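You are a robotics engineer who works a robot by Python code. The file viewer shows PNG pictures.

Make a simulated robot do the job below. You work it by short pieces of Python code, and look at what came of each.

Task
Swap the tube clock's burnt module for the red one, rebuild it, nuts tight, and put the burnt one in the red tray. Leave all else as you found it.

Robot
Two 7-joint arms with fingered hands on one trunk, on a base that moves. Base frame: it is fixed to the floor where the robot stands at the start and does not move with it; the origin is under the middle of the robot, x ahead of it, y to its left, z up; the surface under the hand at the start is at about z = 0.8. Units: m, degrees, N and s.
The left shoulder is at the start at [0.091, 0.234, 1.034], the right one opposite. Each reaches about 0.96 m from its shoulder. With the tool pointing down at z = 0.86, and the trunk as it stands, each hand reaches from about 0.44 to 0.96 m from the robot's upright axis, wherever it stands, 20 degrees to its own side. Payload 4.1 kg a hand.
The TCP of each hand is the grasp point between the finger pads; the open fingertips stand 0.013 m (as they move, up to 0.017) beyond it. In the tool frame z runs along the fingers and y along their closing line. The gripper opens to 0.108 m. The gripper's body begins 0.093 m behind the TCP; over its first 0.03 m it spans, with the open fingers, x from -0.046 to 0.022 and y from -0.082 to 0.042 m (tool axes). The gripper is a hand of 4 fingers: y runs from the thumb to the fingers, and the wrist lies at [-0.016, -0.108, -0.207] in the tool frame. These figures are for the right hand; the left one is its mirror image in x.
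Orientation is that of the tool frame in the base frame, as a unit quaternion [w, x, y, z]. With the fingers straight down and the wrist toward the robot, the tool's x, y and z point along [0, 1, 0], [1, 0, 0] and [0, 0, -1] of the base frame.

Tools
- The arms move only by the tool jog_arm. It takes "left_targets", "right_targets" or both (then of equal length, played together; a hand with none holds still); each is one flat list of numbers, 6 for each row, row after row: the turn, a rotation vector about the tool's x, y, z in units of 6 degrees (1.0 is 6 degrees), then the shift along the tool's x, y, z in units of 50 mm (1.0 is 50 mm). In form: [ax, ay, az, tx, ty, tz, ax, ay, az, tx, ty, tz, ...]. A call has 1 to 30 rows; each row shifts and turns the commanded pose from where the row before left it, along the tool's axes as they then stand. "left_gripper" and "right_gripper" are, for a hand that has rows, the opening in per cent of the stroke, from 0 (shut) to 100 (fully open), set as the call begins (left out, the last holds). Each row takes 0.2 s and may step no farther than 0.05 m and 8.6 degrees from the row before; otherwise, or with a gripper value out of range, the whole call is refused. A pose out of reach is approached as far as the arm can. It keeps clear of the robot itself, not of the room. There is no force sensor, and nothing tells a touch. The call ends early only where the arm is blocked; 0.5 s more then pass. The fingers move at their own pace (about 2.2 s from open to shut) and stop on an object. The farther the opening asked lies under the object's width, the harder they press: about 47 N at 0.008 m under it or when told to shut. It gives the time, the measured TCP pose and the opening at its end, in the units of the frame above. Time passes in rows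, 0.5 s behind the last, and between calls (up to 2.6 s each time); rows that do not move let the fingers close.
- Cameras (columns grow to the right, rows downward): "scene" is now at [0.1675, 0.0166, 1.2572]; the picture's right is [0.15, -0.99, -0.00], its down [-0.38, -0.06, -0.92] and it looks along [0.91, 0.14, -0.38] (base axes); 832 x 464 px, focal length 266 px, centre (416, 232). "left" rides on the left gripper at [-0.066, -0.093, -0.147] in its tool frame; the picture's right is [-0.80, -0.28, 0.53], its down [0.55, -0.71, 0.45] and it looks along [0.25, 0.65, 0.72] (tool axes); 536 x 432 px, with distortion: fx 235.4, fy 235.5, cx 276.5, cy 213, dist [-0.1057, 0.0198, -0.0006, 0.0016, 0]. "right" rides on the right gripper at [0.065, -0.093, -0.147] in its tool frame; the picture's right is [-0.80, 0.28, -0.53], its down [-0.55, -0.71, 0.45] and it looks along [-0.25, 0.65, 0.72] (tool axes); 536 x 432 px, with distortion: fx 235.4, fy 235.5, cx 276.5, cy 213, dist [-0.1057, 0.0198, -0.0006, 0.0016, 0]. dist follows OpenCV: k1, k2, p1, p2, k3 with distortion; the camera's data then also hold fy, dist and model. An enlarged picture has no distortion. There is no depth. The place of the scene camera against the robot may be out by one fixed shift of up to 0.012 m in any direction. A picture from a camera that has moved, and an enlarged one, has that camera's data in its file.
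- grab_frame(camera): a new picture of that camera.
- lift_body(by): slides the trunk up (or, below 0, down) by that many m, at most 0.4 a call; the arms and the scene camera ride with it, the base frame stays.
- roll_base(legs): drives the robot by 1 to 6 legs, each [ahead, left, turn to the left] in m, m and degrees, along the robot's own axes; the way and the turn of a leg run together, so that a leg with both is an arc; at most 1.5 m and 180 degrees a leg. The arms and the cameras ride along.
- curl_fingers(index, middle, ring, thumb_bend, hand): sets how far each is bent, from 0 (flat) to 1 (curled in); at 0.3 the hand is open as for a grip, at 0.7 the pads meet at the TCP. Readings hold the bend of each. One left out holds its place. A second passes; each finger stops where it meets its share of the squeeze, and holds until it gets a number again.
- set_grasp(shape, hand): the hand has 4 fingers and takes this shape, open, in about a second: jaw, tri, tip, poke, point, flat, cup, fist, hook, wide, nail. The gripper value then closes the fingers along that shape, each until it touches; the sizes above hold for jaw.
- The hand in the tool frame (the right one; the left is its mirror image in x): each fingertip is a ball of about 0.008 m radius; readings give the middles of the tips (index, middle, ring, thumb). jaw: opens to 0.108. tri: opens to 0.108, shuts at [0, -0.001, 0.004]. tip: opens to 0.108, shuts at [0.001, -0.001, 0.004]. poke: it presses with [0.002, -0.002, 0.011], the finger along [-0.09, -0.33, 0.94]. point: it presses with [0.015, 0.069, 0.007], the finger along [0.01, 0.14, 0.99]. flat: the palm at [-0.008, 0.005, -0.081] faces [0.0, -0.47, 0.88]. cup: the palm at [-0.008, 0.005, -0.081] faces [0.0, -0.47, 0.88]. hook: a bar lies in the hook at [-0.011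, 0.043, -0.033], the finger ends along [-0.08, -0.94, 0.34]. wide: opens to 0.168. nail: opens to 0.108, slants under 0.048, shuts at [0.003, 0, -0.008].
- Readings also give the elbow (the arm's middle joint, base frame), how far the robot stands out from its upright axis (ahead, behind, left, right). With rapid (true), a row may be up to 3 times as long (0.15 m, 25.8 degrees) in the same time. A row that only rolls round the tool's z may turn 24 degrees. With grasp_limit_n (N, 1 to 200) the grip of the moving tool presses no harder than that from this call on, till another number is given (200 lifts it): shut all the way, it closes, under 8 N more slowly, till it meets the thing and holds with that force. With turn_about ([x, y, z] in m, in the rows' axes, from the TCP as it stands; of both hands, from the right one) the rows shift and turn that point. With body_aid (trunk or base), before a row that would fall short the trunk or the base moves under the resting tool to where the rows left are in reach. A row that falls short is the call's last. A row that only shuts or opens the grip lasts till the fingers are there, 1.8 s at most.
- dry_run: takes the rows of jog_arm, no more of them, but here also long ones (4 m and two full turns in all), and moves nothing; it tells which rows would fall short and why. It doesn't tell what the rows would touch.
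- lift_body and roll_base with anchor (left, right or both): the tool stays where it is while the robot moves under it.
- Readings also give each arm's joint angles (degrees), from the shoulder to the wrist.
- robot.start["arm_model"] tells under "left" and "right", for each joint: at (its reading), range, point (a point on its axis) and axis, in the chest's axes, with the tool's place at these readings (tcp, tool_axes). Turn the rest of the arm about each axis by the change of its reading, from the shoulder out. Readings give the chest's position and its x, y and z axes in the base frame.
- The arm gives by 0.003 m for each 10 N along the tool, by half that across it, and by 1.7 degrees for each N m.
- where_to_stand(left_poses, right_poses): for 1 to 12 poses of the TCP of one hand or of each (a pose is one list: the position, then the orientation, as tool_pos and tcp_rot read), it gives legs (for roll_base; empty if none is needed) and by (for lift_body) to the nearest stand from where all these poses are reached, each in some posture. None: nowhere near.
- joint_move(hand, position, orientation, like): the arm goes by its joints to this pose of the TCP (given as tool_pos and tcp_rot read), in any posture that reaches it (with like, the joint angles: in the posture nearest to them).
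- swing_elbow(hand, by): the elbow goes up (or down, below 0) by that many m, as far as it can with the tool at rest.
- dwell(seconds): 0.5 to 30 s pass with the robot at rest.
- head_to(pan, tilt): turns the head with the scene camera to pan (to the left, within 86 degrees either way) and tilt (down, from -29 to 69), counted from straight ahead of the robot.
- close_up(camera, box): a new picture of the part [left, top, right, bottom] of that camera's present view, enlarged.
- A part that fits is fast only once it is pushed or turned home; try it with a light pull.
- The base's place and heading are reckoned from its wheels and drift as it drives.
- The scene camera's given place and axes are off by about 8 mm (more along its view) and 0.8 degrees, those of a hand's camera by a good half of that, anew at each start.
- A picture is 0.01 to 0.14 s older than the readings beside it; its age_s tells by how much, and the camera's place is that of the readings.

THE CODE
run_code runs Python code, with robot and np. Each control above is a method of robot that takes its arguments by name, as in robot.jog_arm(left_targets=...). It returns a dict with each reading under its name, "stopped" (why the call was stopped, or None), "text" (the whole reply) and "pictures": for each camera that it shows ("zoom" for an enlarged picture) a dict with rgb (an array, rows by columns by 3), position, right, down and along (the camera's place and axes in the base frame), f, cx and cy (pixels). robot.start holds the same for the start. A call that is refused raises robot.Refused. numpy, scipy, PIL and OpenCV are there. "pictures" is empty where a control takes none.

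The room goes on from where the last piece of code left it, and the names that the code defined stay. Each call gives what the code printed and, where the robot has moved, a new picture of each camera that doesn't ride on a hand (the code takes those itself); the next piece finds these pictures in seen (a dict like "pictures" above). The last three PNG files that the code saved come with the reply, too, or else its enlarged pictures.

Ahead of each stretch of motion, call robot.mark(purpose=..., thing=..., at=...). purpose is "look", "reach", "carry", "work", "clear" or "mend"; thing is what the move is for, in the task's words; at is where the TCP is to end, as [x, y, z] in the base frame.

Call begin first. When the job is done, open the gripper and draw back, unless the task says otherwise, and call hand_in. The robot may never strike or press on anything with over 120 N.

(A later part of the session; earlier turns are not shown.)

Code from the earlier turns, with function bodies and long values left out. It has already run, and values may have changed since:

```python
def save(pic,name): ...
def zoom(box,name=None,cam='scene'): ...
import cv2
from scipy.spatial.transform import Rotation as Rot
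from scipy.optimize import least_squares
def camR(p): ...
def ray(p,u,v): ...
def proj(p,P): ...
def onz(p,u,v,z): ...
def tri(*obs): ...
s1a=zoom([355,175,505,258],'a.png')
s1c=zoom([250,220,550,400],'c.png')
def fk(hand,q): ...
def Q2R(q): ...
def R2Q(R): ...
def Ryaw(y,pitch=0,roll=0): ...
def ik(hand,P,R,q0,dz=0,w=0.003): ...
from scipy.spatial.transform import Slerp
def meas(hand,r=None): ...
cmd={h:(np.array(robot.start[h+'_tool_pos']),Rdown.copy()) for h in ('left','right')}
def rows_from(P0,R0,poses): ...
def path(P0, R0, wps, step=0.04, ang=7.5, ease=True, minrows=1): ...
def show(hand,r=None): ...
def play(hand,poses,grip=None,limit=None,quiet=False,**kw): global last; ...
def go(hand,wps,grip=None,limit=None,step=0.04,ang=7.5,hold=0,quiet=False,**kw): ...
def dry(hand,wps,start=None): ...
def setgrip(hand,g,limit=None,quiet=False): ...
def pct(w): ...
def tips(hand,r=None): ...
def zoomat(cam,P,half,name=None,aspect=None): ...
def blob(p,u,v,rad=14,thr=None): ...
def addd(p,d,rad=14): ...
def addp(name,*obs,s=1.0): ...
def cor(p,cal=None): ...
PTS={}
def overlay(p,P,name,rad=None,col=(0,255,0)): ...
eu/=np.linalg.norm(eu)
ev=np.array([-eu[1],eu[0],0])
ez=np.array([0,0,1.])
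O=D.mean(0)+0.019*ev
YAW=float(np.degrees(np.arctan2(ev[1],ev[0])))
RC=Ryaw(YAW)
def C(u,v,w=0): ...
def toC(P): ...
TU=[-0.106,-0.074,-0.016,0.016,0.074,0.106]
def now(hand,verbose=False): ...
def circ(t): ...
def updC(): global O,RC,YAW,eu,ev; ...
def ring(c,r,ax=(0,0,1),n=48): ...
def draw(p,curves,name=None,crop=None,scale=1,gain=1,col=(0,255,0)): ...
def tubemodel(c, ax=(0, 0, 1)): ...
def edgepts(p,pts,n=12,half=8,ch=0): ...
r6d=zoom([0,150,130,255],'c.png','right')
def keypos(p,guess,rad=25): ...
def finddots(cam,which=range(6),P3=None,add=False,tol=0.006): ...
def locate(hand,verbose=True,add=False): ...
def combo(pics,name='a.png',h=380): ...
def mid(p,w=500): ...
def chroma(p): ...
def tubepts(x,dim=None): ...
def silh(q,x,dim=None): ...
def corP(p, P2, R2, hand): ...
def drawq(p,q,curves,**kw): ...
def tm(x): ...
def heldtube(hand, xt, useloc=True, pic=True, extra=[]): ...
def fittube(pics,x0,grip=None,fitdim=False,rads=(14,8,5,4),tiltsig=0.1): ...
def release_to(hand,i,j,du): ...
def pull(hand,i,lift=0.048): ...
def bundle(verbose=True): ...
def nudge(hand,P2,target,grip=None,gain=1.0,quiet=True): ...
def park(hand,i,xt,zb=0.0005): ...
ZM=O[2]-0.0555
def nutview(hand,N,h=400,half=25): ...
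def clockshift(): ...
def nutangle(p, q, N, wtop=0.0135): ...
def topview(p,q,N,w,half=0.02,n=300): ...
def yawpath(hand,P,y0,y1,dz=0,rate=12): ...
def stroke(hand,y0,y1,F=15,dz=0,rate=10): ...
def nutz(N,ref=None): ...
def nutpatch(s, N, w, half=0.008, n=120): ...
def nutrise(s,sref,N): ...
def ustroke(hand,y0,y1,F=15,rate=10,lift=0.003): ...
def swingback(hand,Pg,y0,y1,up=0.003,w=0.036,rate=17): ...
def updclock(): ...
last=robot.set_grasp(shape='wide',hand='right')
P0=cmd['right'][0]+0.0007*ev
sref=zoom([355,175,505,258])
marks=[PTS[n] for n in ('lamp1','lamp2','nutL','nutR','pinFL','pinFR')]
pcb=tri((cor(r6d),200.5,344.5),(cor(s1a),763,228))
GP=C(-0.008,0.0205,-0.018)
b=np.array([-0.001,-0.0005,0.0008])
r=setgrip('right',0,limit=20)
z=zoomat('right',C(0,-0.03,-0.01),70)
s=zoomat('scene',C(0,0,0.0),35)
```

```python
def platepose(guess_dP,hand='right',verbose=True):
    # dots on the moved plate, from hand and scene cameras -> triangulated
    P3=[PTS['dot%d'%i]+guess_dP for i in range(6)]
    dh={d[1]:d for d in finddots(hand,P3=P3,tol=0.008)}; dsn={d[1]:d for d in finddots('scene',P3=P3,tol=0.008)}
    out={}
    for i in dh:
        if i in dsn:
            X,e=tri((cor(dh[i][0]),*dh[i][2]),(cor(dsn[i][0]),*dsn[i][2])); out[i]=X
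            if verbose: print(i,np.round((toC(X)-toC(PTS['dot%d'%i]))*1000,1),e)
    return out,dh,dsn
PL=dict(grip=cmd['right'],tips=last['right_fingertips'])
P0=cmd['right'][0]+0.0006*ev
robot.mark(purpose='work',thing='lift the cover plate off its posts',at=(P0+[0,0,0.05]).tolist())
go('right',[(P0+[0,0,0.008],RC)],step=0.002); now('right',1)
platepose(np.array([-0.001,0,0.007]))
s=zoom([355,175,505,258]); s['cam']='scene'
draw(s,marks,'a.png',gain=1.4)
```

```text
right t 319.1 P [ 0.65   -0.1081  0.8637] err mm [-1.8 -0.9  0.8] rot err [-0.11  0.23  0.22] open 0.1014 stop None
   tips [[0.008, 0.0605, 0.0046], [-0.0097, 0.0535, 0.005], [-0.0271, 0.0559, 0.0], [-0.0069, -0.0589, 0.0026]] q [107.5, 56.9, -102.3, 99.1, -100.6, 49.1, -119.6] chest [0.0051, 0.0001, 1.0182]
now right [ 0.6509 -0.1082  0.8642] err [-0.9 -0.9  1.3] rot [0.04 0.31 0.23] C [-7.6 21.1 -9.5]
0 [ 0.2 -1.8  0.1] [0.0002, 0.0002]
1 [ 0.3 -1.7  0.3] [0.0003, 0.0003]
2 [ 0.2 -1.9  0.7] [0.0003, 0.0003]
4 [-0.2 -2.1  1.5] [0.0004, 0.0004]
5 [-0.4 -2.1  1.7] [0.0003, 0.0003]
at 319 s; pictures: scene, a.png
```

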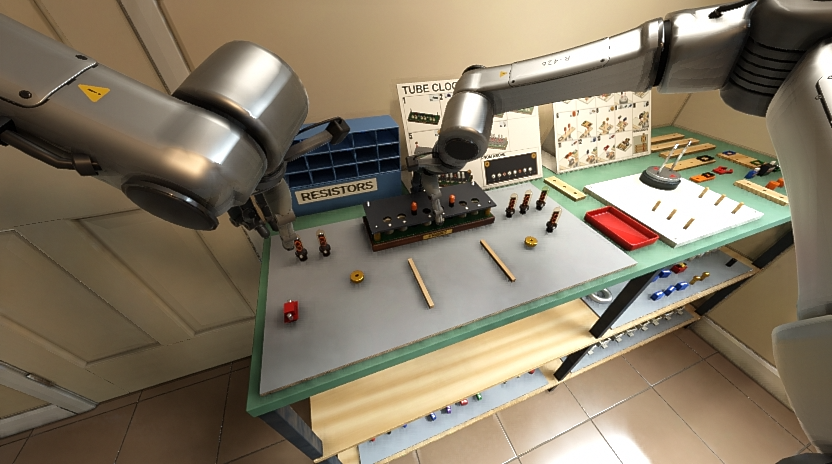

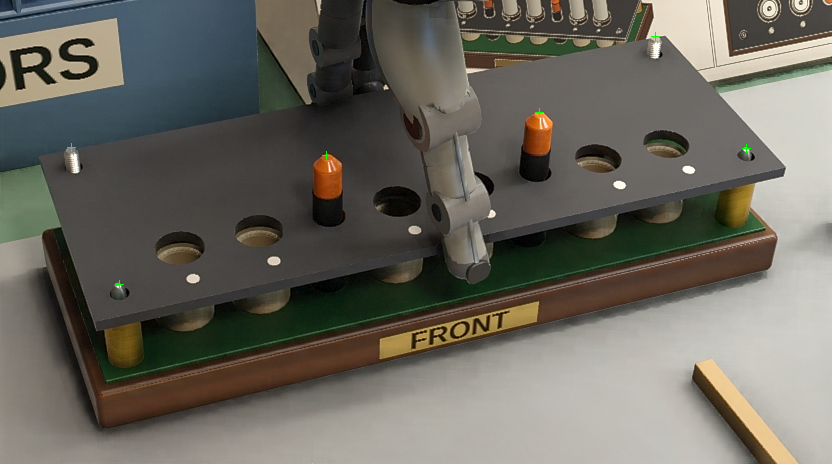

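```python
P2,R2=now('right')
zz=zoomat('right',C(0,-0.03,0.0),60); ss=zoomat('scene',C(0,0,0.012),35)
zf=zoomat('right',C(-0.01,0.075,0.012),50)
combo([draw(zz,[],gain=1.6),draw(ss,[],gain=1.6,crop=(166,0,666,464))[:434],draw(zf,[],gain=1.8)],h=434)
```

```text
at 319 s; pictures: a.png
```

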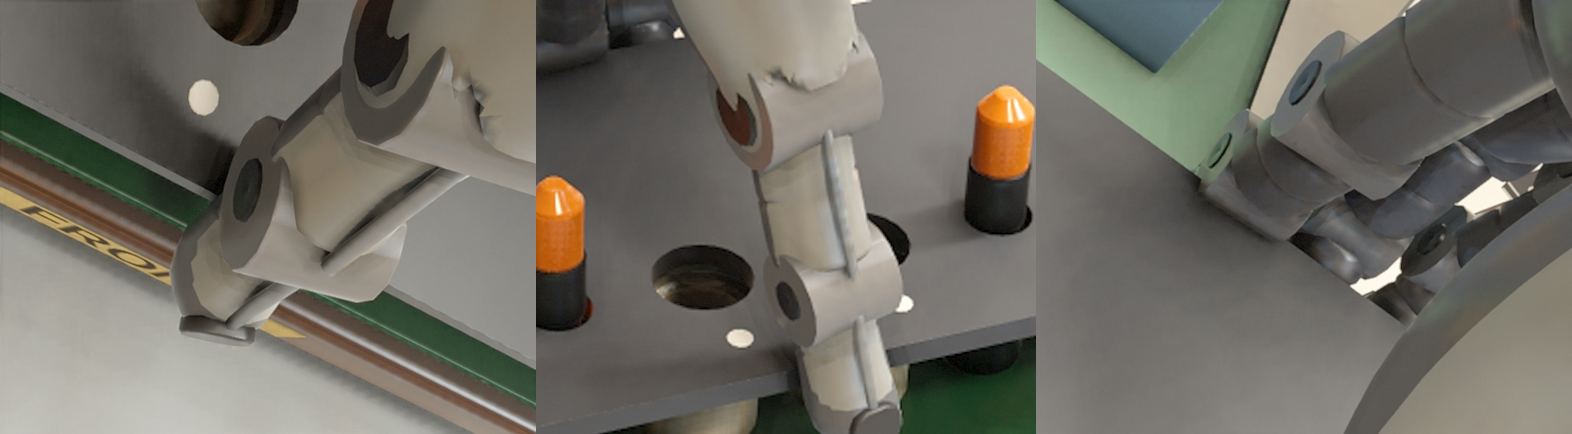

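```python
def T3(a,b):
    X,e=tri((cor(zz),*a),(cor(ss),b[0]-536+166,b[1])); return np.round((X-P2)@R2*1000,1),np.round(toC(X)*1000,1),e
print('distal hub',T3((247,190),(787,301)))
print('prox hub',T3((383,35),(735,118)))
print('nail',T3((217,328),(875,421)))
print('tendon end',T3((232,323),(872,403)),T3((326,268),(853,275)))
print('front edge',np.round(toC(onz(cor(zz),60,123,O[2]+0.0005))*1000,1))
X=onz(cor(zf),1220-1036,150,O[2]+0.013); print(np.round((X-P2)@R2*1000,1))
```

```text
distal hub (array([  6. , -56.3, -27.9]), array([-13.3, -35. ,  18.7]), [0.0004, 0.0004])
prox hub (array([ 13.3, -47. , -62.2]), array([-20.6, -25.6,  53. ]), [0.0006, 0.0006])
nail (array([ -7.3, -67.3,  -5.3]), array([  0. , -46.1,  -3.8]), [0.0001, 0.0001])
tendon end (array([ -7. , -66.7,  -9.3]), array([ -0.3, -45.5,   0.1]), [0.0003, 0.0003]) (array([ -3.5, -62.2, -35.2]), array([ -3.7, -40.9,  26.1]), [0.0003, 0.0003])
front edge [-33.6 -33.2   0.5]
[ 18.1  51.1 -22.7]
at 319 s; pictures: none, as the robot has not moved
```

```python
P0=cmd['right'][0].copy()
play('right',[(P0,RC)]*3+[(P0+0.0005*ev+[0,0,0.001],RC),(P0+0.0008*ev+[0,0,0.002],RC),(P0+0.0008*ev+[0,0,0.003],RC)]); now('right',1)
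platepose(np.array([-0.001,0,0.002]))
s=zoom([355,175,505,258]); s['cam']='scene'
draw(s,marks,'a.png',gain=1.4)
```

```text
right t 320.8 P [ 0.6507 -0.107   0.8652] err mm [-1.8  0.1 -0.7] rot err [0.05 0.25 0.22] open 0.101 stop None
   tips [[0.0086, 0.0597, 0.0037], [-0.0097, 0.052, 0.0053], [-0.0271, 0.0555, 0.0009], [-0.006, -0.0608, 0.0021]] q [107.5, 56.9, -102.2, 98.9, -100.2, 49.1, -120.0] chest [0.0049, 0.0003, 1.0182]
now right [ 0.6518 -0.1069  0.867 ] err [-0.8  0.2  1.2] rot [0.15 0.41 0.21] C [-8.6 22.3 -6.6]
0 [-0.4 -2.   1. ] [0.0003, 0.0003]
1 [-0.3 -1.8  1.1] [0.0002, 0.0002]
2 [-0.  -1.5  1.6] [0.0, 0.0]
4 [-0.1 -1.7  3.4] [0.0003, 0.0003]
5 [-0.3 -1.8  4. ] [0.0004, 0.0004]
at 321 s; pictures: scene, a.png
```

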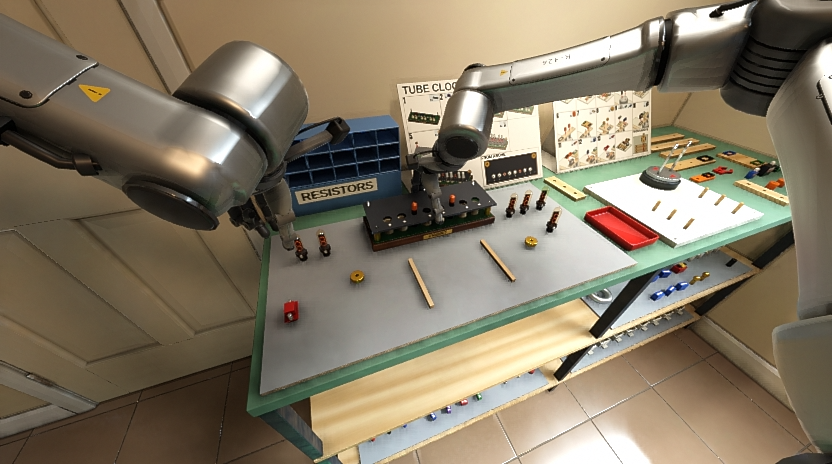

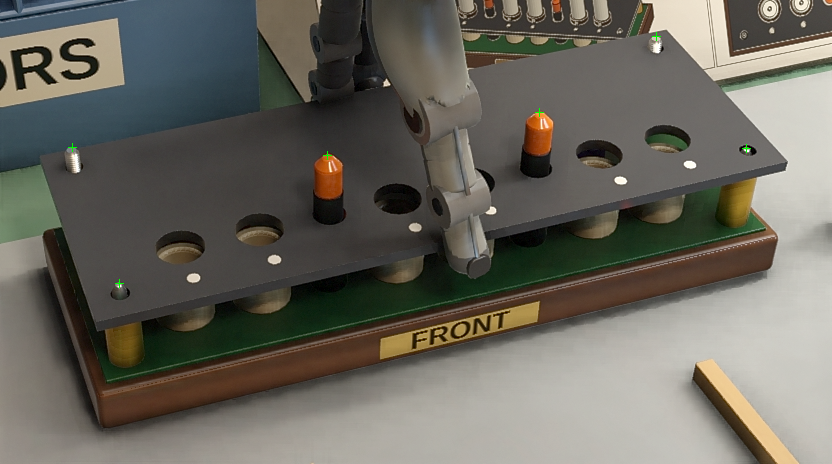

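```python
PLATE=np.array([[-0.146,-0.030,0],[0.146,-0.030,0],[0.146,0.074,0],[-0.146,0.074,0]])
HOLES=[(u,0,0.0095) for u in TU]+[(-0.045,0,0.007),(0.045,0,0.007),(-0.134,-0.018,0.0035),(0.134,-0.018,0.0035),(-0.134,0.062,0.0035),(0.134,0.062,0.0035)]
def plateX(x,P):  # x: du,dv,dw, rot about u,v,w (rad) about the plate centre; P plate coords -> world
    c=np.array([0,0.022,0]); Q=Rot.from_rotvec(x[3:]).apply(np.atleast_2d(P)-c)+c+x[:3]
    return O+Q@np.array([eu,ev,ez])
def platecurves(x,holes=True):
    cs=[plateX(x,PLATE[[0,1,2,3,0]])]
    if holes: cs+=[plateX(x,ring([u,v,0],r)) for u,v,r in HOLES]
    return cs
def fitplate(x0,hand='right',pics=None,verbose=True):
    x=np.array(x0,float)
    P3=plateX(x,[[u,-0.019,0] for u in TU]); ds=finddots('scene',P3=P3,tol=0.008); dh=finddots(hand,P3=P3,tol=0.008) if hand else []
    cen=plateX(x,[0,0.022,0])[0]; cp=plateX(x,PLATE)
    full=robot.grab_frame(camera='scene')['pictures']['scene']; full['cam']='scene'; uv=proj(cor(full),cp)
    s=zoom([uv[:,0].min()-6,uv[:,1].min()-12,uv[:,0].max()+6,uv[:,1].max()+22]); s['cam']='scene'; q=cor(s)
    im=cv2.GaussianBlur(s['rgb'].astype(np.float32),(0,0),0.7)
    E=[]
    def solve(x):
        def f(y):
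            r=[]
            for z,i,uv_,X in ds: r+=list((proj(cor(z),plateX(y[:6],[TU[i],-0.019,0])[0])-uv_)/0.4)
            for z,i,uv_,X in dh: r+=list((proj(cor(z),plateX(y[:6],[TU[i],-0.019,0])[0]-y[6:])-uv_)/0.7)
            if E:
                pr=proj(q,plateX(y[:6],[e[0] for e in E])); r+=list(((pr-np.array([e[2] for e in E]))*np.array([e[1] for e in E])).sum(1)/0.8)
            return np.r_[r,(y[:3]-x0[:3])/0.01,(y[3:6]-x0[3:])/0.1,y[6:]/0.0008]
        sol=least_squares(f,np.r_[x,0,0,0],x_scale=[0.001]*3+[0.01]*3+[0.001]*3,loss='cauchy',f_scale=2); return sol
    x=solve(x).x[:6]
    for rad in (12,5,3):
        E=[]
        segs=[(PLATE[3],PLATE[2],40),(PLATE[0],PLATE[3],12),(PLATE[1],PLATE[2],12)]
        for A,B,n in segs:
            for t in (np.arange(n)+0.5)/n:
                Pp=A*(1-t)+B*t; pt=proj(q,plateX(x,Pp)[0]); d=proj(q,plateX(x,Pp+(B-A)*0.01)[0])-pt; nn=np.array([d[1],-d[0]])/np.linalg.norm(d)
                if nn@(pt-proj(q,plateX(x,[0,0.022,0])[0]))<0: nn=-nn
                ss_=np.arange(-rad-4,rad+4.01,0.25); xy=(pt-0.5+np.outer(ss_,nn)).astype(np.float32)
                v=cv2.remap(im,xy[:,0][None],xy[:,1][None],cv2.INTER_LINEAR,borderMode=cv2.BORDER_REPLICATE)[0]
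                ref=cv2.remap(im,*[np.float32([[a]]) for a in pt-0.5-nn*(rad+5)],cv2.INTER_LINEAR,borderMode=cv2.BORDER_REPLICATE)[0,0]
                if ref.max()>90 or np.ptp(ref)>14: continue
                dist=np.linalg.norm(v-ref,axis=1); k=np.argmax(dist>18)
                if dist.max()<25 or k<4 or k>len(dist)-10: continue
                top=dist[k:k+10].max(); k2=np.argmax(dist>top/2) if top/2>12 else k
                E.append((Pp,nn,pt+nn*ss_[k2]))
        sol=solve(x); x=sol.x[:6]
    if verbose: print('plate shift',np.round(x[:3]*1000,1),'rot uvw',np.round(np.degrees(x[3:]),2),'dots',len(ds),len(dh),'edges',len(E),'med res',np.round(np.median(np.abs(sol.fun)),2),'hand corr',np.round(sol.x[6:]*1000,1))
    return x,s
xp,s=fitplate(np.array([0,-0.002,0.004,np.radians(3),np.radians(-0.8),0]))
draw(s,platecurves(xp)+marks,'a.png',gain=1.4)
```

```text
plate shift [-0.9 -2.6  4.9] rot uvw [ 3.14 -0.72  0.12] dots 6 5 edges 41 med res 0.36 hand corr [-0.7  0.3 -0.4]
at 321 s; pictures: a.png
```

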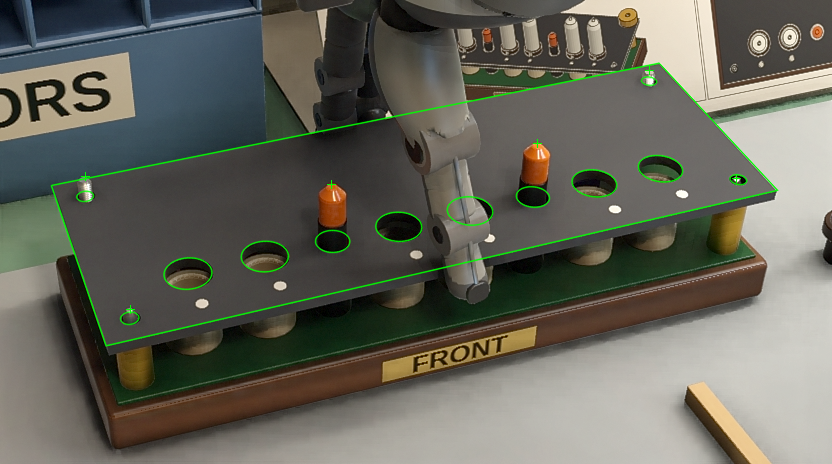

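```python
def plateT(x):
    B=np.array([eu,ev,ez]).T; R=B@Rot.from_rotvec(x[3:]).as_matrix()@B.T; return plateX(x,[0,0.022,0])[0],R
def handfor(x_now,x_goal,hand='right',frm=None):
    c0,R0_=plateT(np.array(x_now)); c1,R1_=plateT(np.array(x_goal)); P,R=frm or cmd[hand]; dR=R1_@R0_.T
    return c1+dR@(P-c0),dR@R
goal=np.array([-0.0003,-0.0015,0.009,0,0,0])
Ph,Rh=handfor(xp,goal); print(Ph-cmd['right'][0])
go('right',[(Ph,Rh)],step=0.0015,ang=0.8); now('right',1)
xp,s=fitplate(goal)
draw(s,platecurves(xp,False)+marks,'a.png',gain=1.4)
```

```text
[ 0.0005 -0.0003  0.004 ]
right t 322.5 P [ 0.6528 -0.1081  0.8744] err mm [-0.2 -0.7  4.6] rot err [0.05 0.7  0.43] open 0.0985 stop None
   tips [[0.0088, 0.0532, 0.0066], [-0.0087, 0.0472, 0.0049], [-0.0274, 0.0527, 0.0001], [-0.0043, -0.0439, 0.0062]] q [107.1, 56.7, -101.2, 95.3, -93.4, 50.8, -126.7] chest [0.0045, 0.0002, 1.0183]
now right [ 0.654  -0.1064  0.8761] err [1.  1.  6.2] rot [0.19 0.48 0.51] C [-8.6 24.6  2.4]
plate shift [ -1.1 -15.6   5.3] rot uvw [7.6  0.02 0.08] dots 0 6 edges 25 med res 0.12 hand corr [-11.5  -1.8  -1. ]
at 323 s; pictures: scene, a.png
```

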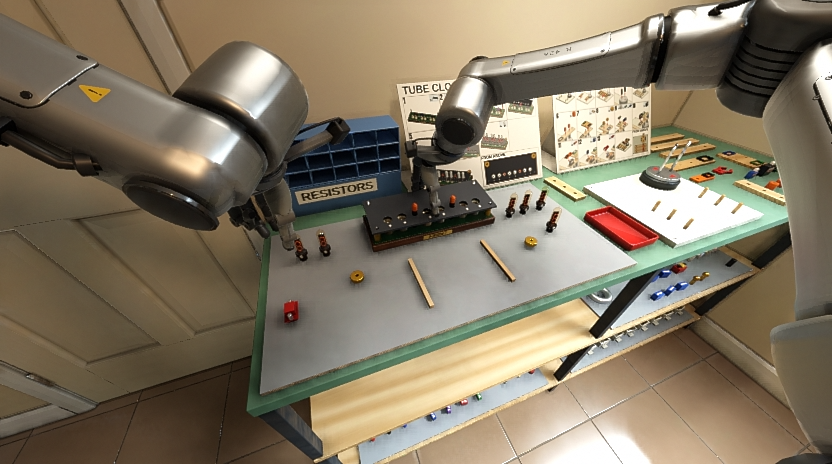

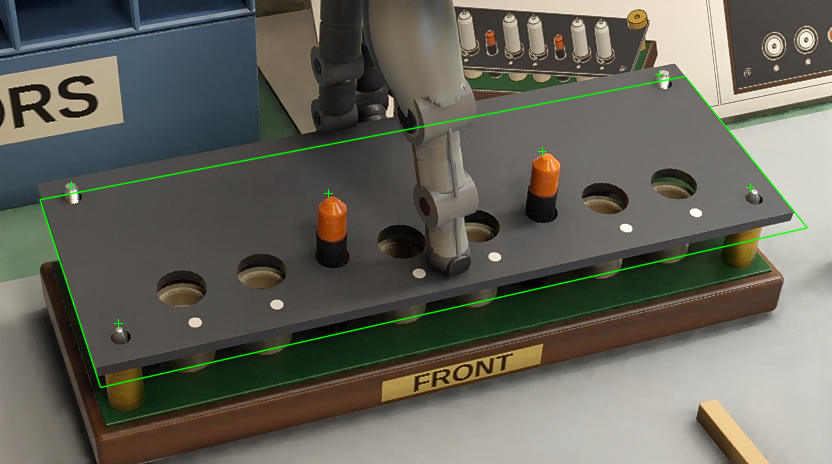

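```python
robot.mark(purpose='mend',thing='cover plate, let it settle on its spacers',at=cmd['right'][0].tolist())
setgrip('right',74,quiet=True)
xp,s=fitplate(np.array([0,-0.002,0.0,0,0,0]))
draw(s,platecurves(xp,False)+marks,'a.png',gain=1.4)
AL=20; RHO=3
def Rend(hand,al=AL): return Ryaw(YAW-90,al,-RHO) if hand=='right' else Ryaw(YAW+90,al,RHO)
TIPM={'right':np.array([-0.0095,0.021,0.003]),'left':np.array([0.0095,0.021,0.003])}
for h in ('right','left'):
    sg=1 if h=='right' else -1
    print(h,np.round(np.array([[0.009*sg,0.021,0.004],[-0.01*sg,0.021,0.004],[-0.028*sg,0.021,0],[-0.007*sg,-0.061,0.002],[-0.016*sg,-0.108,-0.207],[0.065*sg,-0.093,-0.147]])@Rend(h).T@np.array([eu,ev,ez]).T*1000,1))
def endpose(h,u,v,w):
    R=Rend(h); return C(u,v,w)-R@TIPM[h],R
W={}
for h,sg in (('right',1),('left',-1)):
    W[h]=[endpose(h,sg*0.16,0.022,0.06),endpose(h,sg*0.16,0.022,-0.012),endpose(h,sg*0.15,0.022,0.04),endpose(h,sg*0.15-0.015,-0.165,0.04),endpose(h,sg*0.15-0.015,-0.165,-0.052)]
    poses=path(*cmd[h],W[h],0.1,12,False); print(h,len(poses),robot.dry_run(**{h+'_targets':rows_from(*cmd[h],poses)})['text'].split('\n')[0][:400])
```

```text
plate shift [-0.7 -3.2  0.4] rot uvw [-0.39  0.04  0.14] dots 5 5 edges 53 med res 0.36 hand corr [-1.3  0.3 -0.4]
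right [[ 18.4   8.4 -11.4]
 [ 18.4 -10.6 -10.4]
 [ 19.7 -28.3  -5.7]
 [-58.   -6.   19.3]
 [-30.7  -3.9 232. ]
 [-37.1  73.8 166.3]]
left [[-18.4   8.4 -11.4]
 [-18.4 -10.6 -10.4]
 [-19.7 -28.3  -5.7]
 [ 58.   -6.   19.3]
 [ 30.7  -3.9 232. ]
 [ 37.1  73.8 166.3]]
right 13 every row is in reach
left 11 every row is in reach
at 324 s; pictures: scene, a.png
```

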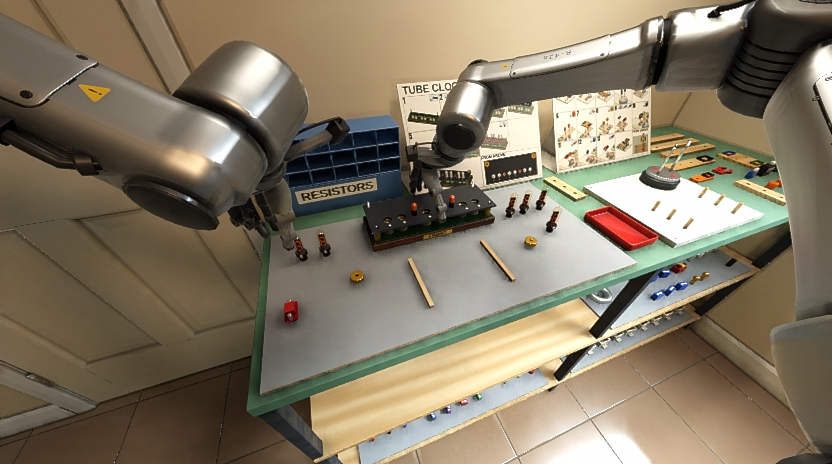

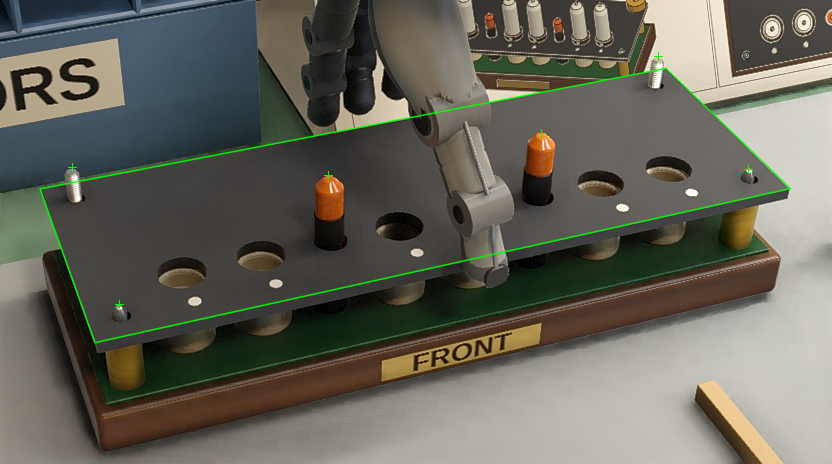

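```python
RHO=-3; AL=18
def Rend(hand): return Ryaw(YAW-90,AL,-RHO) if hand=='right' else Ryaw(YAW+90,AL,RHO)
def resample(poses,P0R0,n):
    allp=[P0R0]+poses; t=np.linspace(0,len(poses),n+1)[1:]; sl=Slerp(np.arange(len(allp)),Rot.from_matrix([p[1] for p in allp])); Pp=np.array([p[0] for p in allp])
    return [(np.array([np.interp(k,np.arange(len(allp)),Pp[:,j]) for j in range(3)]),sl(k).as_matrix()) for k in t]
def play2(pl,pr,quiet=False,**kw):
    global last
    n=max(len(pl),len(pr))
    if len(pl)<n: pl=resample(pl,cmd['left'],n)
    if len(pr)<n: pr=resample(pr,cmd['right'],n)
    for i in range(0,n,30):
        a,b_=pl[i:i+30],pr[i:i+30]
        r=robot.jog_arm(left_targets=rows_from(*cmd['left'],a),right_targets=rows_from(*cmd['right'],b_),**(kw if i==0 else {})); last=r
        cmd['left']=(a[-1][0].copy(),a[-1][1].copy()); cmd['right']=(b_[-1][0].copy(),b_[-1][1].copy())
        if r['stopped']: print('STOPPED',r['text']); raise RuntimeError('stopped')
    if not quiet: show('left'); show('right')
    return r
def go2(wl,wr,step=0.04,ang=7.5,**kw): return play2(path(*cmd['left'],wl,step,ang),path(*cmd['right'],wr,step,ang),**kw)
Pr=cmd['right'][0]
robot.mark(purpose='mend',thing='cover plate, take it by both short ends',at=endpose('right',0.158,0.026,0.045)[0].tolist())
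go2([endpose('left',-0.16,0.021,0.05)],[(Pr+[0,0,0.055],RC,0.025),endpose('right',0.158,0.026,0.05)],right_gripper=62.,left_gripper=60.)
last=robot.curl_fingers(index=0.6,middle=0.6,ring=0.6,thumb_bend=0.3,hand='right')
last=robot.curl_fingers(index=0.6,middle=0.6,ring=0.6,thumb_bend=0.3,hand='left')
for h in ('left','right'): print(h,last[h+'_fingertips'],last[h+'_bend']); now(h,1); print(np.round(toC(tips(h))*1000,1))
sl_=zoomat('scene',C(-0.15,0.02,0.05),50); sr_=zoomat('scene',C(0.16,0.02,0.04),45)
combo([mid(sl_,600),mid(sr_,600)],h=420)
```

```text
left t 327.5 P [0.6301 0.0227 0.9369] err mm [-1.4 -1.4  3.4] rot err [ 0.19  0.04 -0.01] open 0.0622 stop None
   tips [[-0.0095, 0.0404, 0.004], [0.009, 0.0399, 0.0041], [0.0261, -0.0085, -0.059], [0.0042, -0.0399, 0.003]] q [123.2, 33.2, -104.8, 92.0, 121.9, -87.4, 172.8] chest [0.0067, -0.0005, 1.0174]
right t 327.5 P [ 0.6947 -0.2486  0.9335] err mm [-0.5 -0.1  0. ] rot err [-0.14 -0.02  0.19] open 0.1258 stop None
   tips [[0.0076, 0.0551, 0.0048], [-0.0084, 0.0596, 0.0036], [-0.0274, 0.0601, 0.0002], [-0.0069, -0.0596, 0.0016]] q [111.8, 56.4, -108.6, 72.5, -77.2, 85.3, -69.8] chest [0.0067, -0.0005, 1.0174]
left [[-0.0084, 0.0211, 0.0047], [0.0091, 0.0205, 0.0042], [0.0294, -0.0039, -0.0425], [0.0071, -0.0611, 0.0022]] [0.6, 0.6, 0.85, 0.32]
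now left [0.6314 0.0243 0.9376] err [-0.1  0.2  4.1] rot [0.27 0.04 0.09] C [-141.1   29.9   64. ]
[[-158.7   37.7   53. ]
 [-158.3   20.2   52.7]
 [-149.4   -2.8  103.5]
 [ -81.2   20.8   79.6]]
right [[0.0092, 0.0214, 0.0048], [-0.0094, 0.0219, 0.0043], [-0.0278, 0.0223, 0.0003], [-0.0075, -0.0608, 0.0019]] [0.59, 0.6, 0.6, 0.32]
now right [ 0.6945 -0.2487  0.9336] err [-0.7 -0.2  0.1] rot [-0.02 -0.1   0.09] C [139.   34.3  59.9]
[[157.7  44.2  47.8]
 [158.4  25.6  47.1]
 [160.1   7.1  49.9]
 [ 80.4  25.8  74.9]]
at 330 s; pictures: scene, a.png
```

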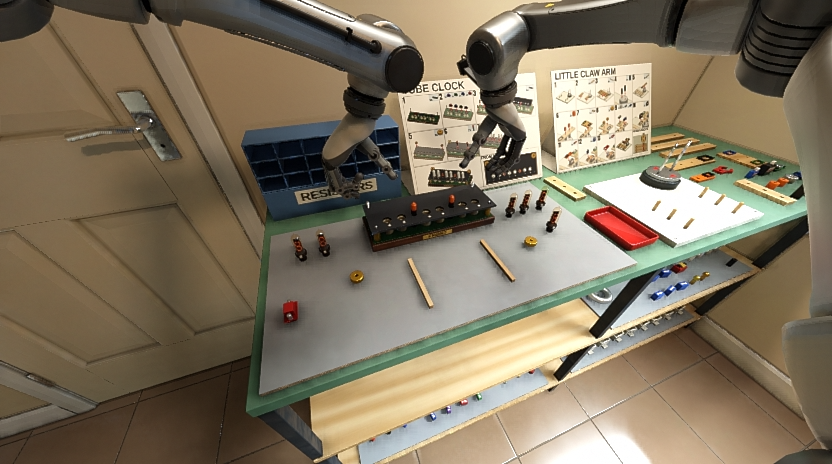

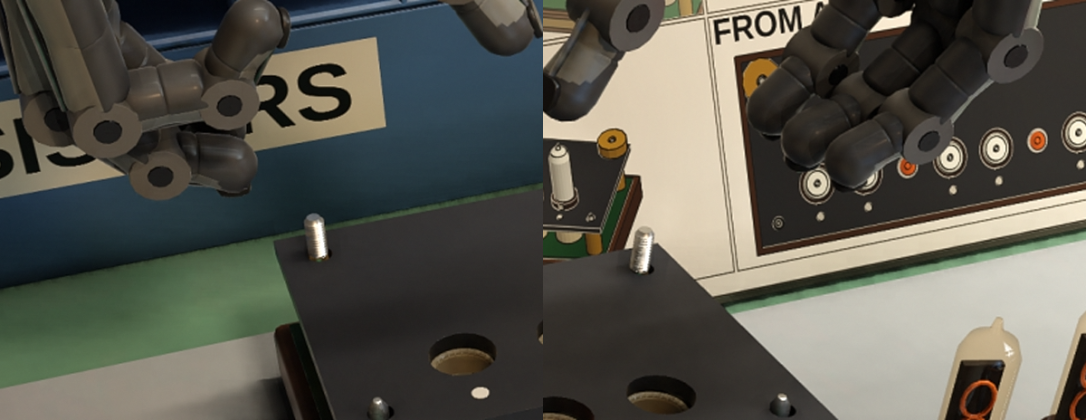

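```python
bL=np.array([-0.0005,-0.0003,0.0038]); bR=np.array([-0.0006,-0.0002,0.0003])
def ep(h,u,v,w):
    P,R=endpose(h,u,v,w); return P-(bL if h=='left' else bR),R
for h,sg,v in (('right',1,0.026),('left',-1,0.021)):
    Wp=[ep(h,sg*0.16,v,-0.012),ep(h,sg*0.15,v,0.04),ep(h,sg*0.15-0.015,v-0.185,0.04),ep(h,sg*0.15-0.015,v-0.185,-0.052)]
    poses=path(*cmd[h],Wp,0.04,12,False); print(h,len(poses),robot.dry_run(**{h+'_targets':rows_from(*cmd[h],poses)})['text'].split('\n')[0][:400])
robot.mark(purpose='reach',thing='cover plate, both short ends',at=ep('right',0.158,0.026,-0.012)[0].tolist())
go2([ep('left',-0.159,0.021,0.012)],[ep('right',0.158,0.026,0.012)],step=0.012)
for h in ('left','right'): print(h,last[h+'_bend']); now(h,1); print(np.round(toC(tips(h))*1000,1))
sl_=zoomat('scene',C(-0.165,0.02,0.015),35); sr_=zoomat('scene',C(0.175,0.02,0.015),30)
combo([draw(sl_,[t for t in tips('left')],gain=1.5,crop=(116,0,716,464)),draw(sr_,[t for t in tips('right')],gain=1.5,crop=(116,0,716,464))],h=420)
```

```text
right 12 every row is in reach
left 12 left hand would fall short: row 12 (row 12: the arm would meet the robot's body; short by 0.005 m and 0.0 degrees; another posture of the arm reaches the last pose; with body_aid the robot looks for a place from which the rows are in reach)
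left t 331.7 P [0.6306 0.0245 0.8934] err mm [-1.6  1.1  1.7] rot err [ 0.21  0.05 -0.03] open 0.0691 stop None
   tips [[-0.0084, 0.0211, 0.0047], [0.0091, 0.0205, 0.0042], [0.0286, 0.0045, -0.0235], [0.0071, -0.0611, 0.0022]] q [123.6, 30.6, -111.2, 93.6, 122.7, -79.9, 172.8] chest [0.005, -0.0009, 1.0173]
right t 331.7 P [ 0.695  -0.2502  0.8954] err mm [-0.8 -1.9  0.2] rot err [-0.14 -0.02  0.19] open 0.0694 stop None
   tips [[0.0092, 0.0214, 0.0048], [-0.0094, 0.0219, 0.0043], [-0.0278, 0.0223, 0.0003], [-0.0069, -0.0617, 0.0029]] q [109.9, 55.9, -110.7, 74.2, -77.7, 81.3, -67.9] chest [0.005, -0.0009, 1.0173]
left [0.6, 0.6, 0.77, 0.32]
now left [0.6314 0.0255 0.8932] err [-0.8  2.1  1.5] rot [ 0.29 -0.01  0.01] C [-142.4   30.2   19.5]
[[-160.2   38.1    9.3]
 [-159.8   20.6    9. ]
 [-153.    -0.5   39.2]
 [ -82.7   21.2   35.9]]
right [0.59, 0.6, 0.6, 0.32]
now right [ 0.6962 -0.2515  0.8966] err [ 0.4 -3.2  1.4] rot [-0.06 -0.13  0.09] C [142.1  35.3  22.9]
[[159.4  44.3  11.1]
 [160.1  25.7  10.4]
 [161.8   7.1  13.2]
 [ 81.   26.5  37.5]]
at 332 s; pictures: scene, a.png
```

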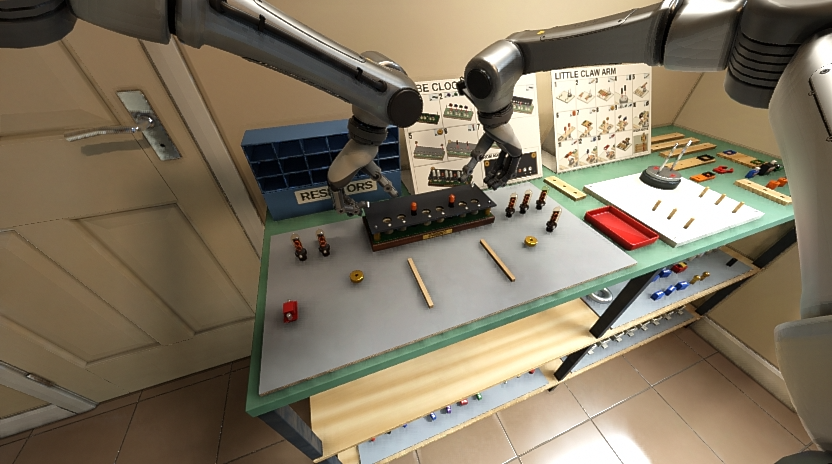

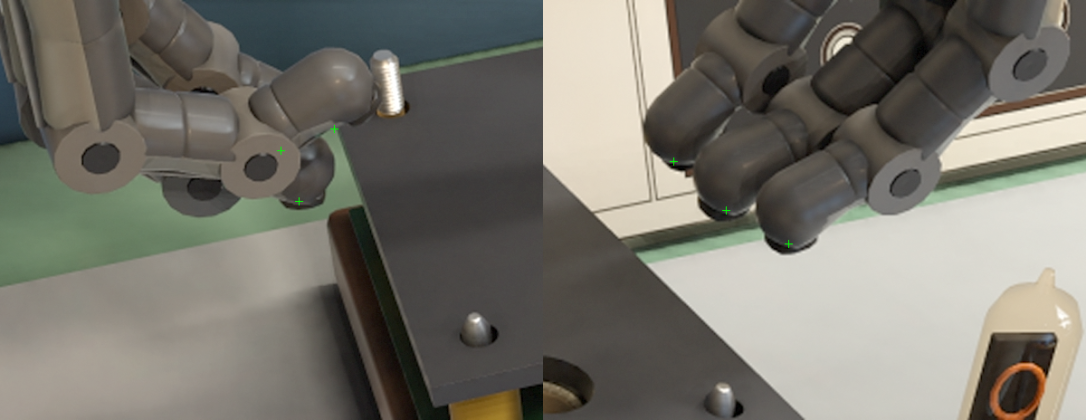

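```python
for du,vc in ((-0.015,-0.165),(-0.015,-0.155),(-0.015,-0.145),(-0.03,-0.165),(-0.03,-0.155),(0.0,-0.16)):
    h,sg='left',-1
    Wp=[ep(h,sg*0.16,0.021,-0.012),ep(h,sg*0.15,0.021,0.04),ep(h,sg*0.15+du,vc,0.04),ep(h,sg*0.15+du,vc,-0.055),ep(h,sg*0.165+du,vc,-0.055)]
    poses=path(*cmd[h],Wp,0.03,12,False); print(du,vc,len(poses),robot.dry_run(**{h+'_targets':rows_from(*cmd[h],poses)})['text'].split('\n')[0][:160])
for n,uv in dict(d1far=(441,100),d1near=(498,222),d2far=(627,52),d2near=(710,154)).items(): print(n,np.round(toC(onz(cor(s1c),*uv,ZM+0.008))*1000,1))
d1=zoomat('scene',C(-0.085,-0.19,-0.05),25)
combo([mid(d1)],h=300); print(d1['f'])
```

```text
-0.015 -0.165 15 left hand would fall short: row 14 (row 14: the arm would meet the robot's body; short by 0.007 m and 0.0 degrees; another posture of the arm reaches the last p
-0.015 -0.155 14 left hand would fall short: row 13 (row 13: the arm would meet the robot's body; short by 0.007 m and 0.0 degrees; another posture of the arm reaches the last p
-0.015 -0.145 14 left hand would fall short: row 13 (row 13: the arm would meet the robot's body; short by 0.006 m and 0.0 degrees; another posture of the arm reaches the last p
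-0.03 -0.165 15 every row is in reach
-0.03 -0.155 14 every row is in reach
0.0 -0.16 15 left hand would fall short: row 14 (row 14: the arm would meet the robot's body; short by 0.016 m and 0.0 degrees; another posture of the arm reaches the last p
d1far [-83.9 -83.8 -47.5]
d1near [ -83.5 -203.9  -47.5]
d2far [ 85.6 -83.2 -47.5]
d2near [  86.3 -202.   -47.5]
4256.8
at 332 s; pictures: scene, a.png
```

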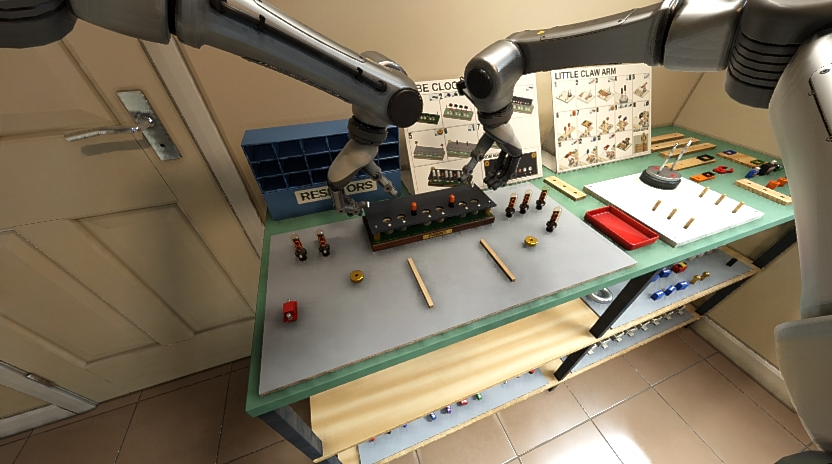

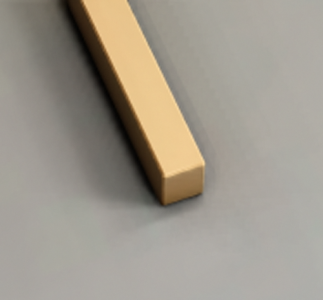

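```python
last=robot.curl_fingers(index=0.6,middle=0.6,ring=0.6,thumb_bend=0.3,hand='left'); print(last['left_bend'])
bL=np.array([-0.0008,0.0015,0.002]); bR=np.array([-0.0002,-0.002,0.0008])
VL,VR=0.021,0.0295
pl=path(*cmd['left'],[ep('left',-0.160,VL,-0.0135)],0.004); pr=path(*cmd['right'],[ep('right',0.1575,VR,0.008),ep('right',0.1575,VR,-0.0135)],0.004)
play2(pl,pr)
for h in ('left','right'): print(h,last[h+'_bend']); now(h,1); print(np.round(toC(tips(h))*1000,1))
sl_=zoomat('scene',C(-0.165,0.02,0.0),35); sr_=zoomat('scene',C(0.175,0.02,0.0),30)
combo([draw(sl_,[t for t in tips('left')],gain=1.5,crop=(116,0,716,464)),draw(sr_,[t for t in tips('right')],gain=1.5,crop=(116,0,716,464))],h=420)
```

```text
[0.6, 0.6, 0.72, 0.32]
left t 334.9 P [0.6305 0.0243 0.8691] err mm [-1.8  1.7  1.1] rot err [0.28 0.22 0.31] open 0.069 stop None
   tips [[-0.0084, 0.0211, 0.0047], [0.0091, 0.0205, 0.0042], [0.0284, 0.0218, 0.0002], [0.0071, -0.0611, 0.0022]] q [123.8, 28.7, -114.6, 94.1, 123.6, -75.9, 173.2] chest [0.0051, -0.0009, 1.0175]
right t 334.9 P [ 0.6984 -0.2449  0.8701] err mm [-0.3  0.4  0.9] rot err [-0.14 -0.02  0.19] open 0.0694 stop None
   tips [[0.0092, 0.0214, 0.0048], [-0.0094, 0.0219, 0.0043], [-0.0278, 0.0223, 0.0003], [-0.0071, -0.0608, 0.0013]] q [107.8, 54.6, -111.0, 74.1, -78.5, 79.2, -66.6] chest [0.0051, -0.0009, 1.0175]
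left [0.6, 0.6, 0.6, 0.32]
now left [0.6304 0.0237 0.8698] err [-1.9  1.1  1.8] rot [0.31 0.05 0.51] C [-140.8   28.8   -3.9]
[[-160.1   37.9  -15. ]
 [-159.6   20.4  -15.2]
 [-161.9    0.9  -12.8]
 [ -82.4   21.4   11.5]]
right [0.59, 0.6, 0.6, 0.32]
now right [ 0.6995 -0.2458  0.8702] err [ 0.8 -0.5  1. ] rot [-0.1  -0.21  0.08] C [137.2  39.8  -3.5]
[[155.   48.7 -14.2]
 [155.7  30.1 -14.9]
 [157.3  11.6 -12.1]
 [ 77.9  30.7  13.4]]
at 335 s; pictures: scene, a.png
```

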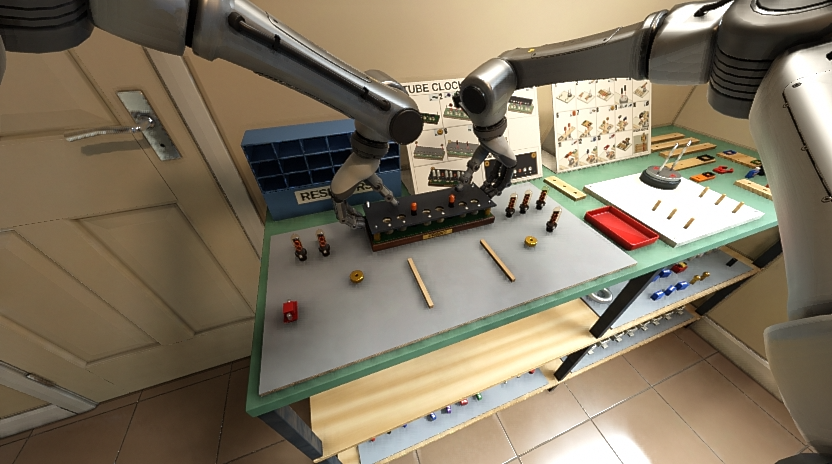

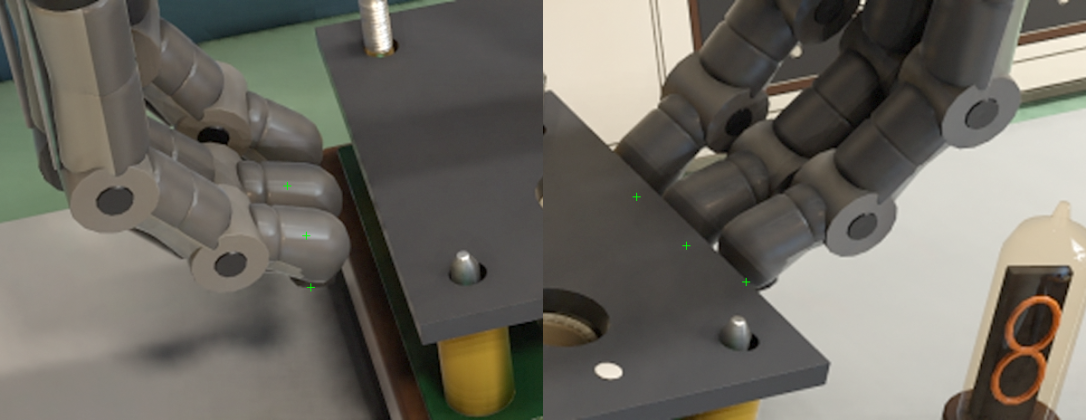

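```python
def shift2(dl,dr,step=0.002,**kw):
    return go2([(cmd['left'][0]+dl,cmd['left'][1])],[(cmd['right'][0]+dr,cmd['right'][1])],step=step,**kw)
def st2():
    for h in ('left','right'): now(h,1); print('   ',last[h+'_bend'],np.round(toC(tips(h))[:3]*1000,1).tolist())
shift2(0.008*eu,-0.0058*eu,quiet=True); st2()
xp,s=fitplate(np.array([-0.0007,-0.003,0.0,0,0,0]),hand=None)
xp0=xp.copy(); GRIP2=dict(left=cmd['left'],right=cmd['right'])
robot.mark(purpose='work',thing='lift the cover plate off its posts',at=(cmd['right'][0]+[0,0,0.04]).tolist())
shift2(0.005*ez,0.005*ez,step=0.0015,quiet=True); st2()
xp,s=fitplate(xp+[0,0,0.004,0,0,0],hand=None)
draw(s,platecurves(xp,False)+marks,'a.png',gain=1.4)
```

```text
now left [0.6314 0.0189 0.869 ] err [-2.7  4.1  1. ] rot [0.36 0.09 0.54] C [-135.8   28.7   -4.6]
    [0.6, 0.59, 0.6, 0.32] [[-153.9, 36.8, -14.2], [-153.3, 19.4, -15.8], [-154.7, 0.2, -12.5]]
now right [ 0.6979 -0.2422  0.8707] err [ 0.4 -2.6  1.5] rot [-0.19 -0.17  0.04] C [133.4  38.9  -3. ]
    [0.6, 0.6, 0.6, 0.32] [[150.8, 46.1, -14.7], [150.3, 28.3, -15.9], [153.1, 10.3, -12.6]]
plate shift [-1.1 -3.   0.2] rot uvw [-0.39  0.22  0.36] dots 6 0 edges 49 med res 0.13 hand corr [0. 0. 0.]
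now left [0.6313 0.0179 0.8754] err [-2.7  3.1  2.4] rot [0.31 0.12 0.45] C [-134.9   28.5    1.8]
    [0.59, 0.59, 0.6, 0.32] [[-153.9, 37.3, -9.5], [-153.4, 19.9, -11.0], [-154.7, 0.7, -7.7]]
now right [ 0.6965 -0.2436  0.8741] err [-1.  -4.  -0.1] rot [-0.17 -0.12 -0.03] C [134.5  37.3   0.4]
    [0.6, 0.6, 0.6, 0.32] [[150.1, 46.7, -10.0], [150.8, 27.7, -11.8], [153.6, 9.7, -8.6]]
plate shift [-0.9 -1.7  2.6] rot uvw [1.79 0.38 0.42] dots 6 0 edges 41 med res 0.22 hand corr [0. 0. 0.]
at 338 s; pictures: scene, a.png
```

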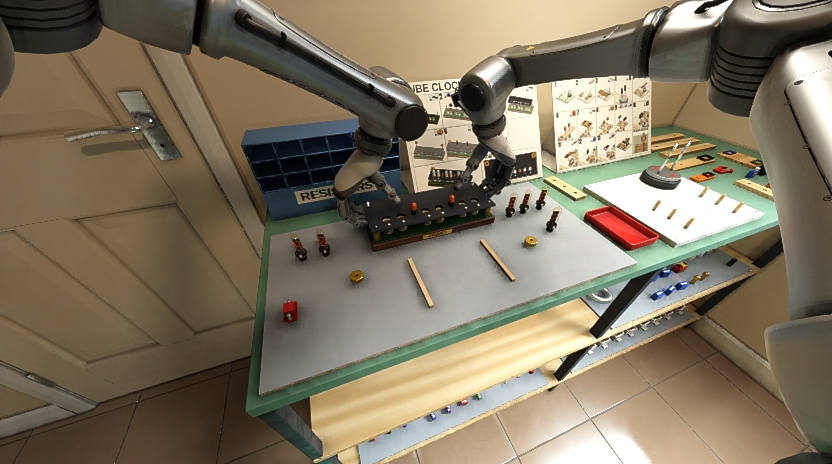

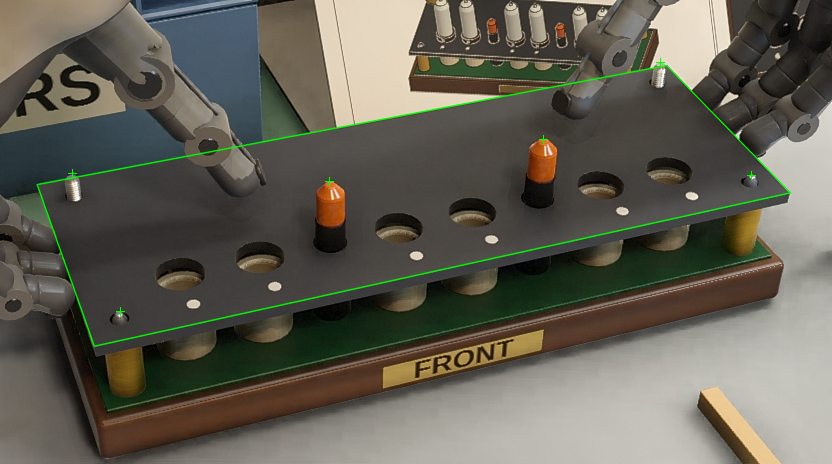

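```python
shift2(-0.006*ez,-0.006*ez,step=0.002,quiet=True)
last=robot.curl_fingers(ring=0.625,hand='right')
last=robot.curl_fingers(ring=0.62,hand='left')
st2()
xp,s=fitplate(xp0,hand=None)
shift2(0.007*ez,0.007*ez,step=0.0015,quiet=True); st2()
xp,s=fitplate(xp+[0,0,0.005,0,0,0],hand='right')
draw(s,platecurves(xp,False)+marks,'a.png',gain=1.4)
```

```text
now left [0.6331 0.0161 0.8696] err [-0.9  1.3  2.7] rot [0.14 0.03 0.55] C [-132.8   29.9   -4. ]
    [0.6, 0.6, 0.59, 0.32] [[-150.6, 38.3, -15.9], [-150.6, 18.7, -16.4], [-153.6, 2.1, -13.5]]
now right [ 0.6952 -0.2408  0.8698] err [-2.3 -1.2  1.6] rot [-0.16 -0.11  0.11] C [131.4  36.6  -3.9]
    [0.6, 0.59, 0.62, 0.32] [[151.3, 46.1, -15.9], [152.4, 27.4, -17.3], [150.9, 11.9, -13.6]]
plate shift [-1.6 -2.9  2.2] rot uvw [-0.32  0.97  0.37] dots 6 0 edges 39 med res 0.27 hand corr [0. 0. 0.]
now left [0.6326 0.0169 0.8766] err [-1.4  2.1  2.6] rot [0.3  0.07 0.57] C [-133.7   29.6    2.9]
    [0.6, 0.6, 0.6, 0.32] [[-150.2, 39.5, -8.4], [-150.2, 19.9, -8.9], [-150.5, 3.8, -6.1]]
now right [ 0.6969 -0.2414  0.8761] err [-0.6 -1.8  0.9] rot [-0.03 -0.18  0.14] C [132.4  38.1   2.5]
    [0.59, 0.59, 0.6, 0.32] [[150.7, 46.4, -7.5], [152.3, 27.8, -8.7], [150.9, 9.8, -6.0]]
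plate shift [-1.4 -1.5  6.6] rot uvw [-1.98  2.29  0.32] dots 6 1 edges 50 med res 0.31 hand corr [-0.6  2.   0.3]
at 344 s; pictures: scene, a.png
```

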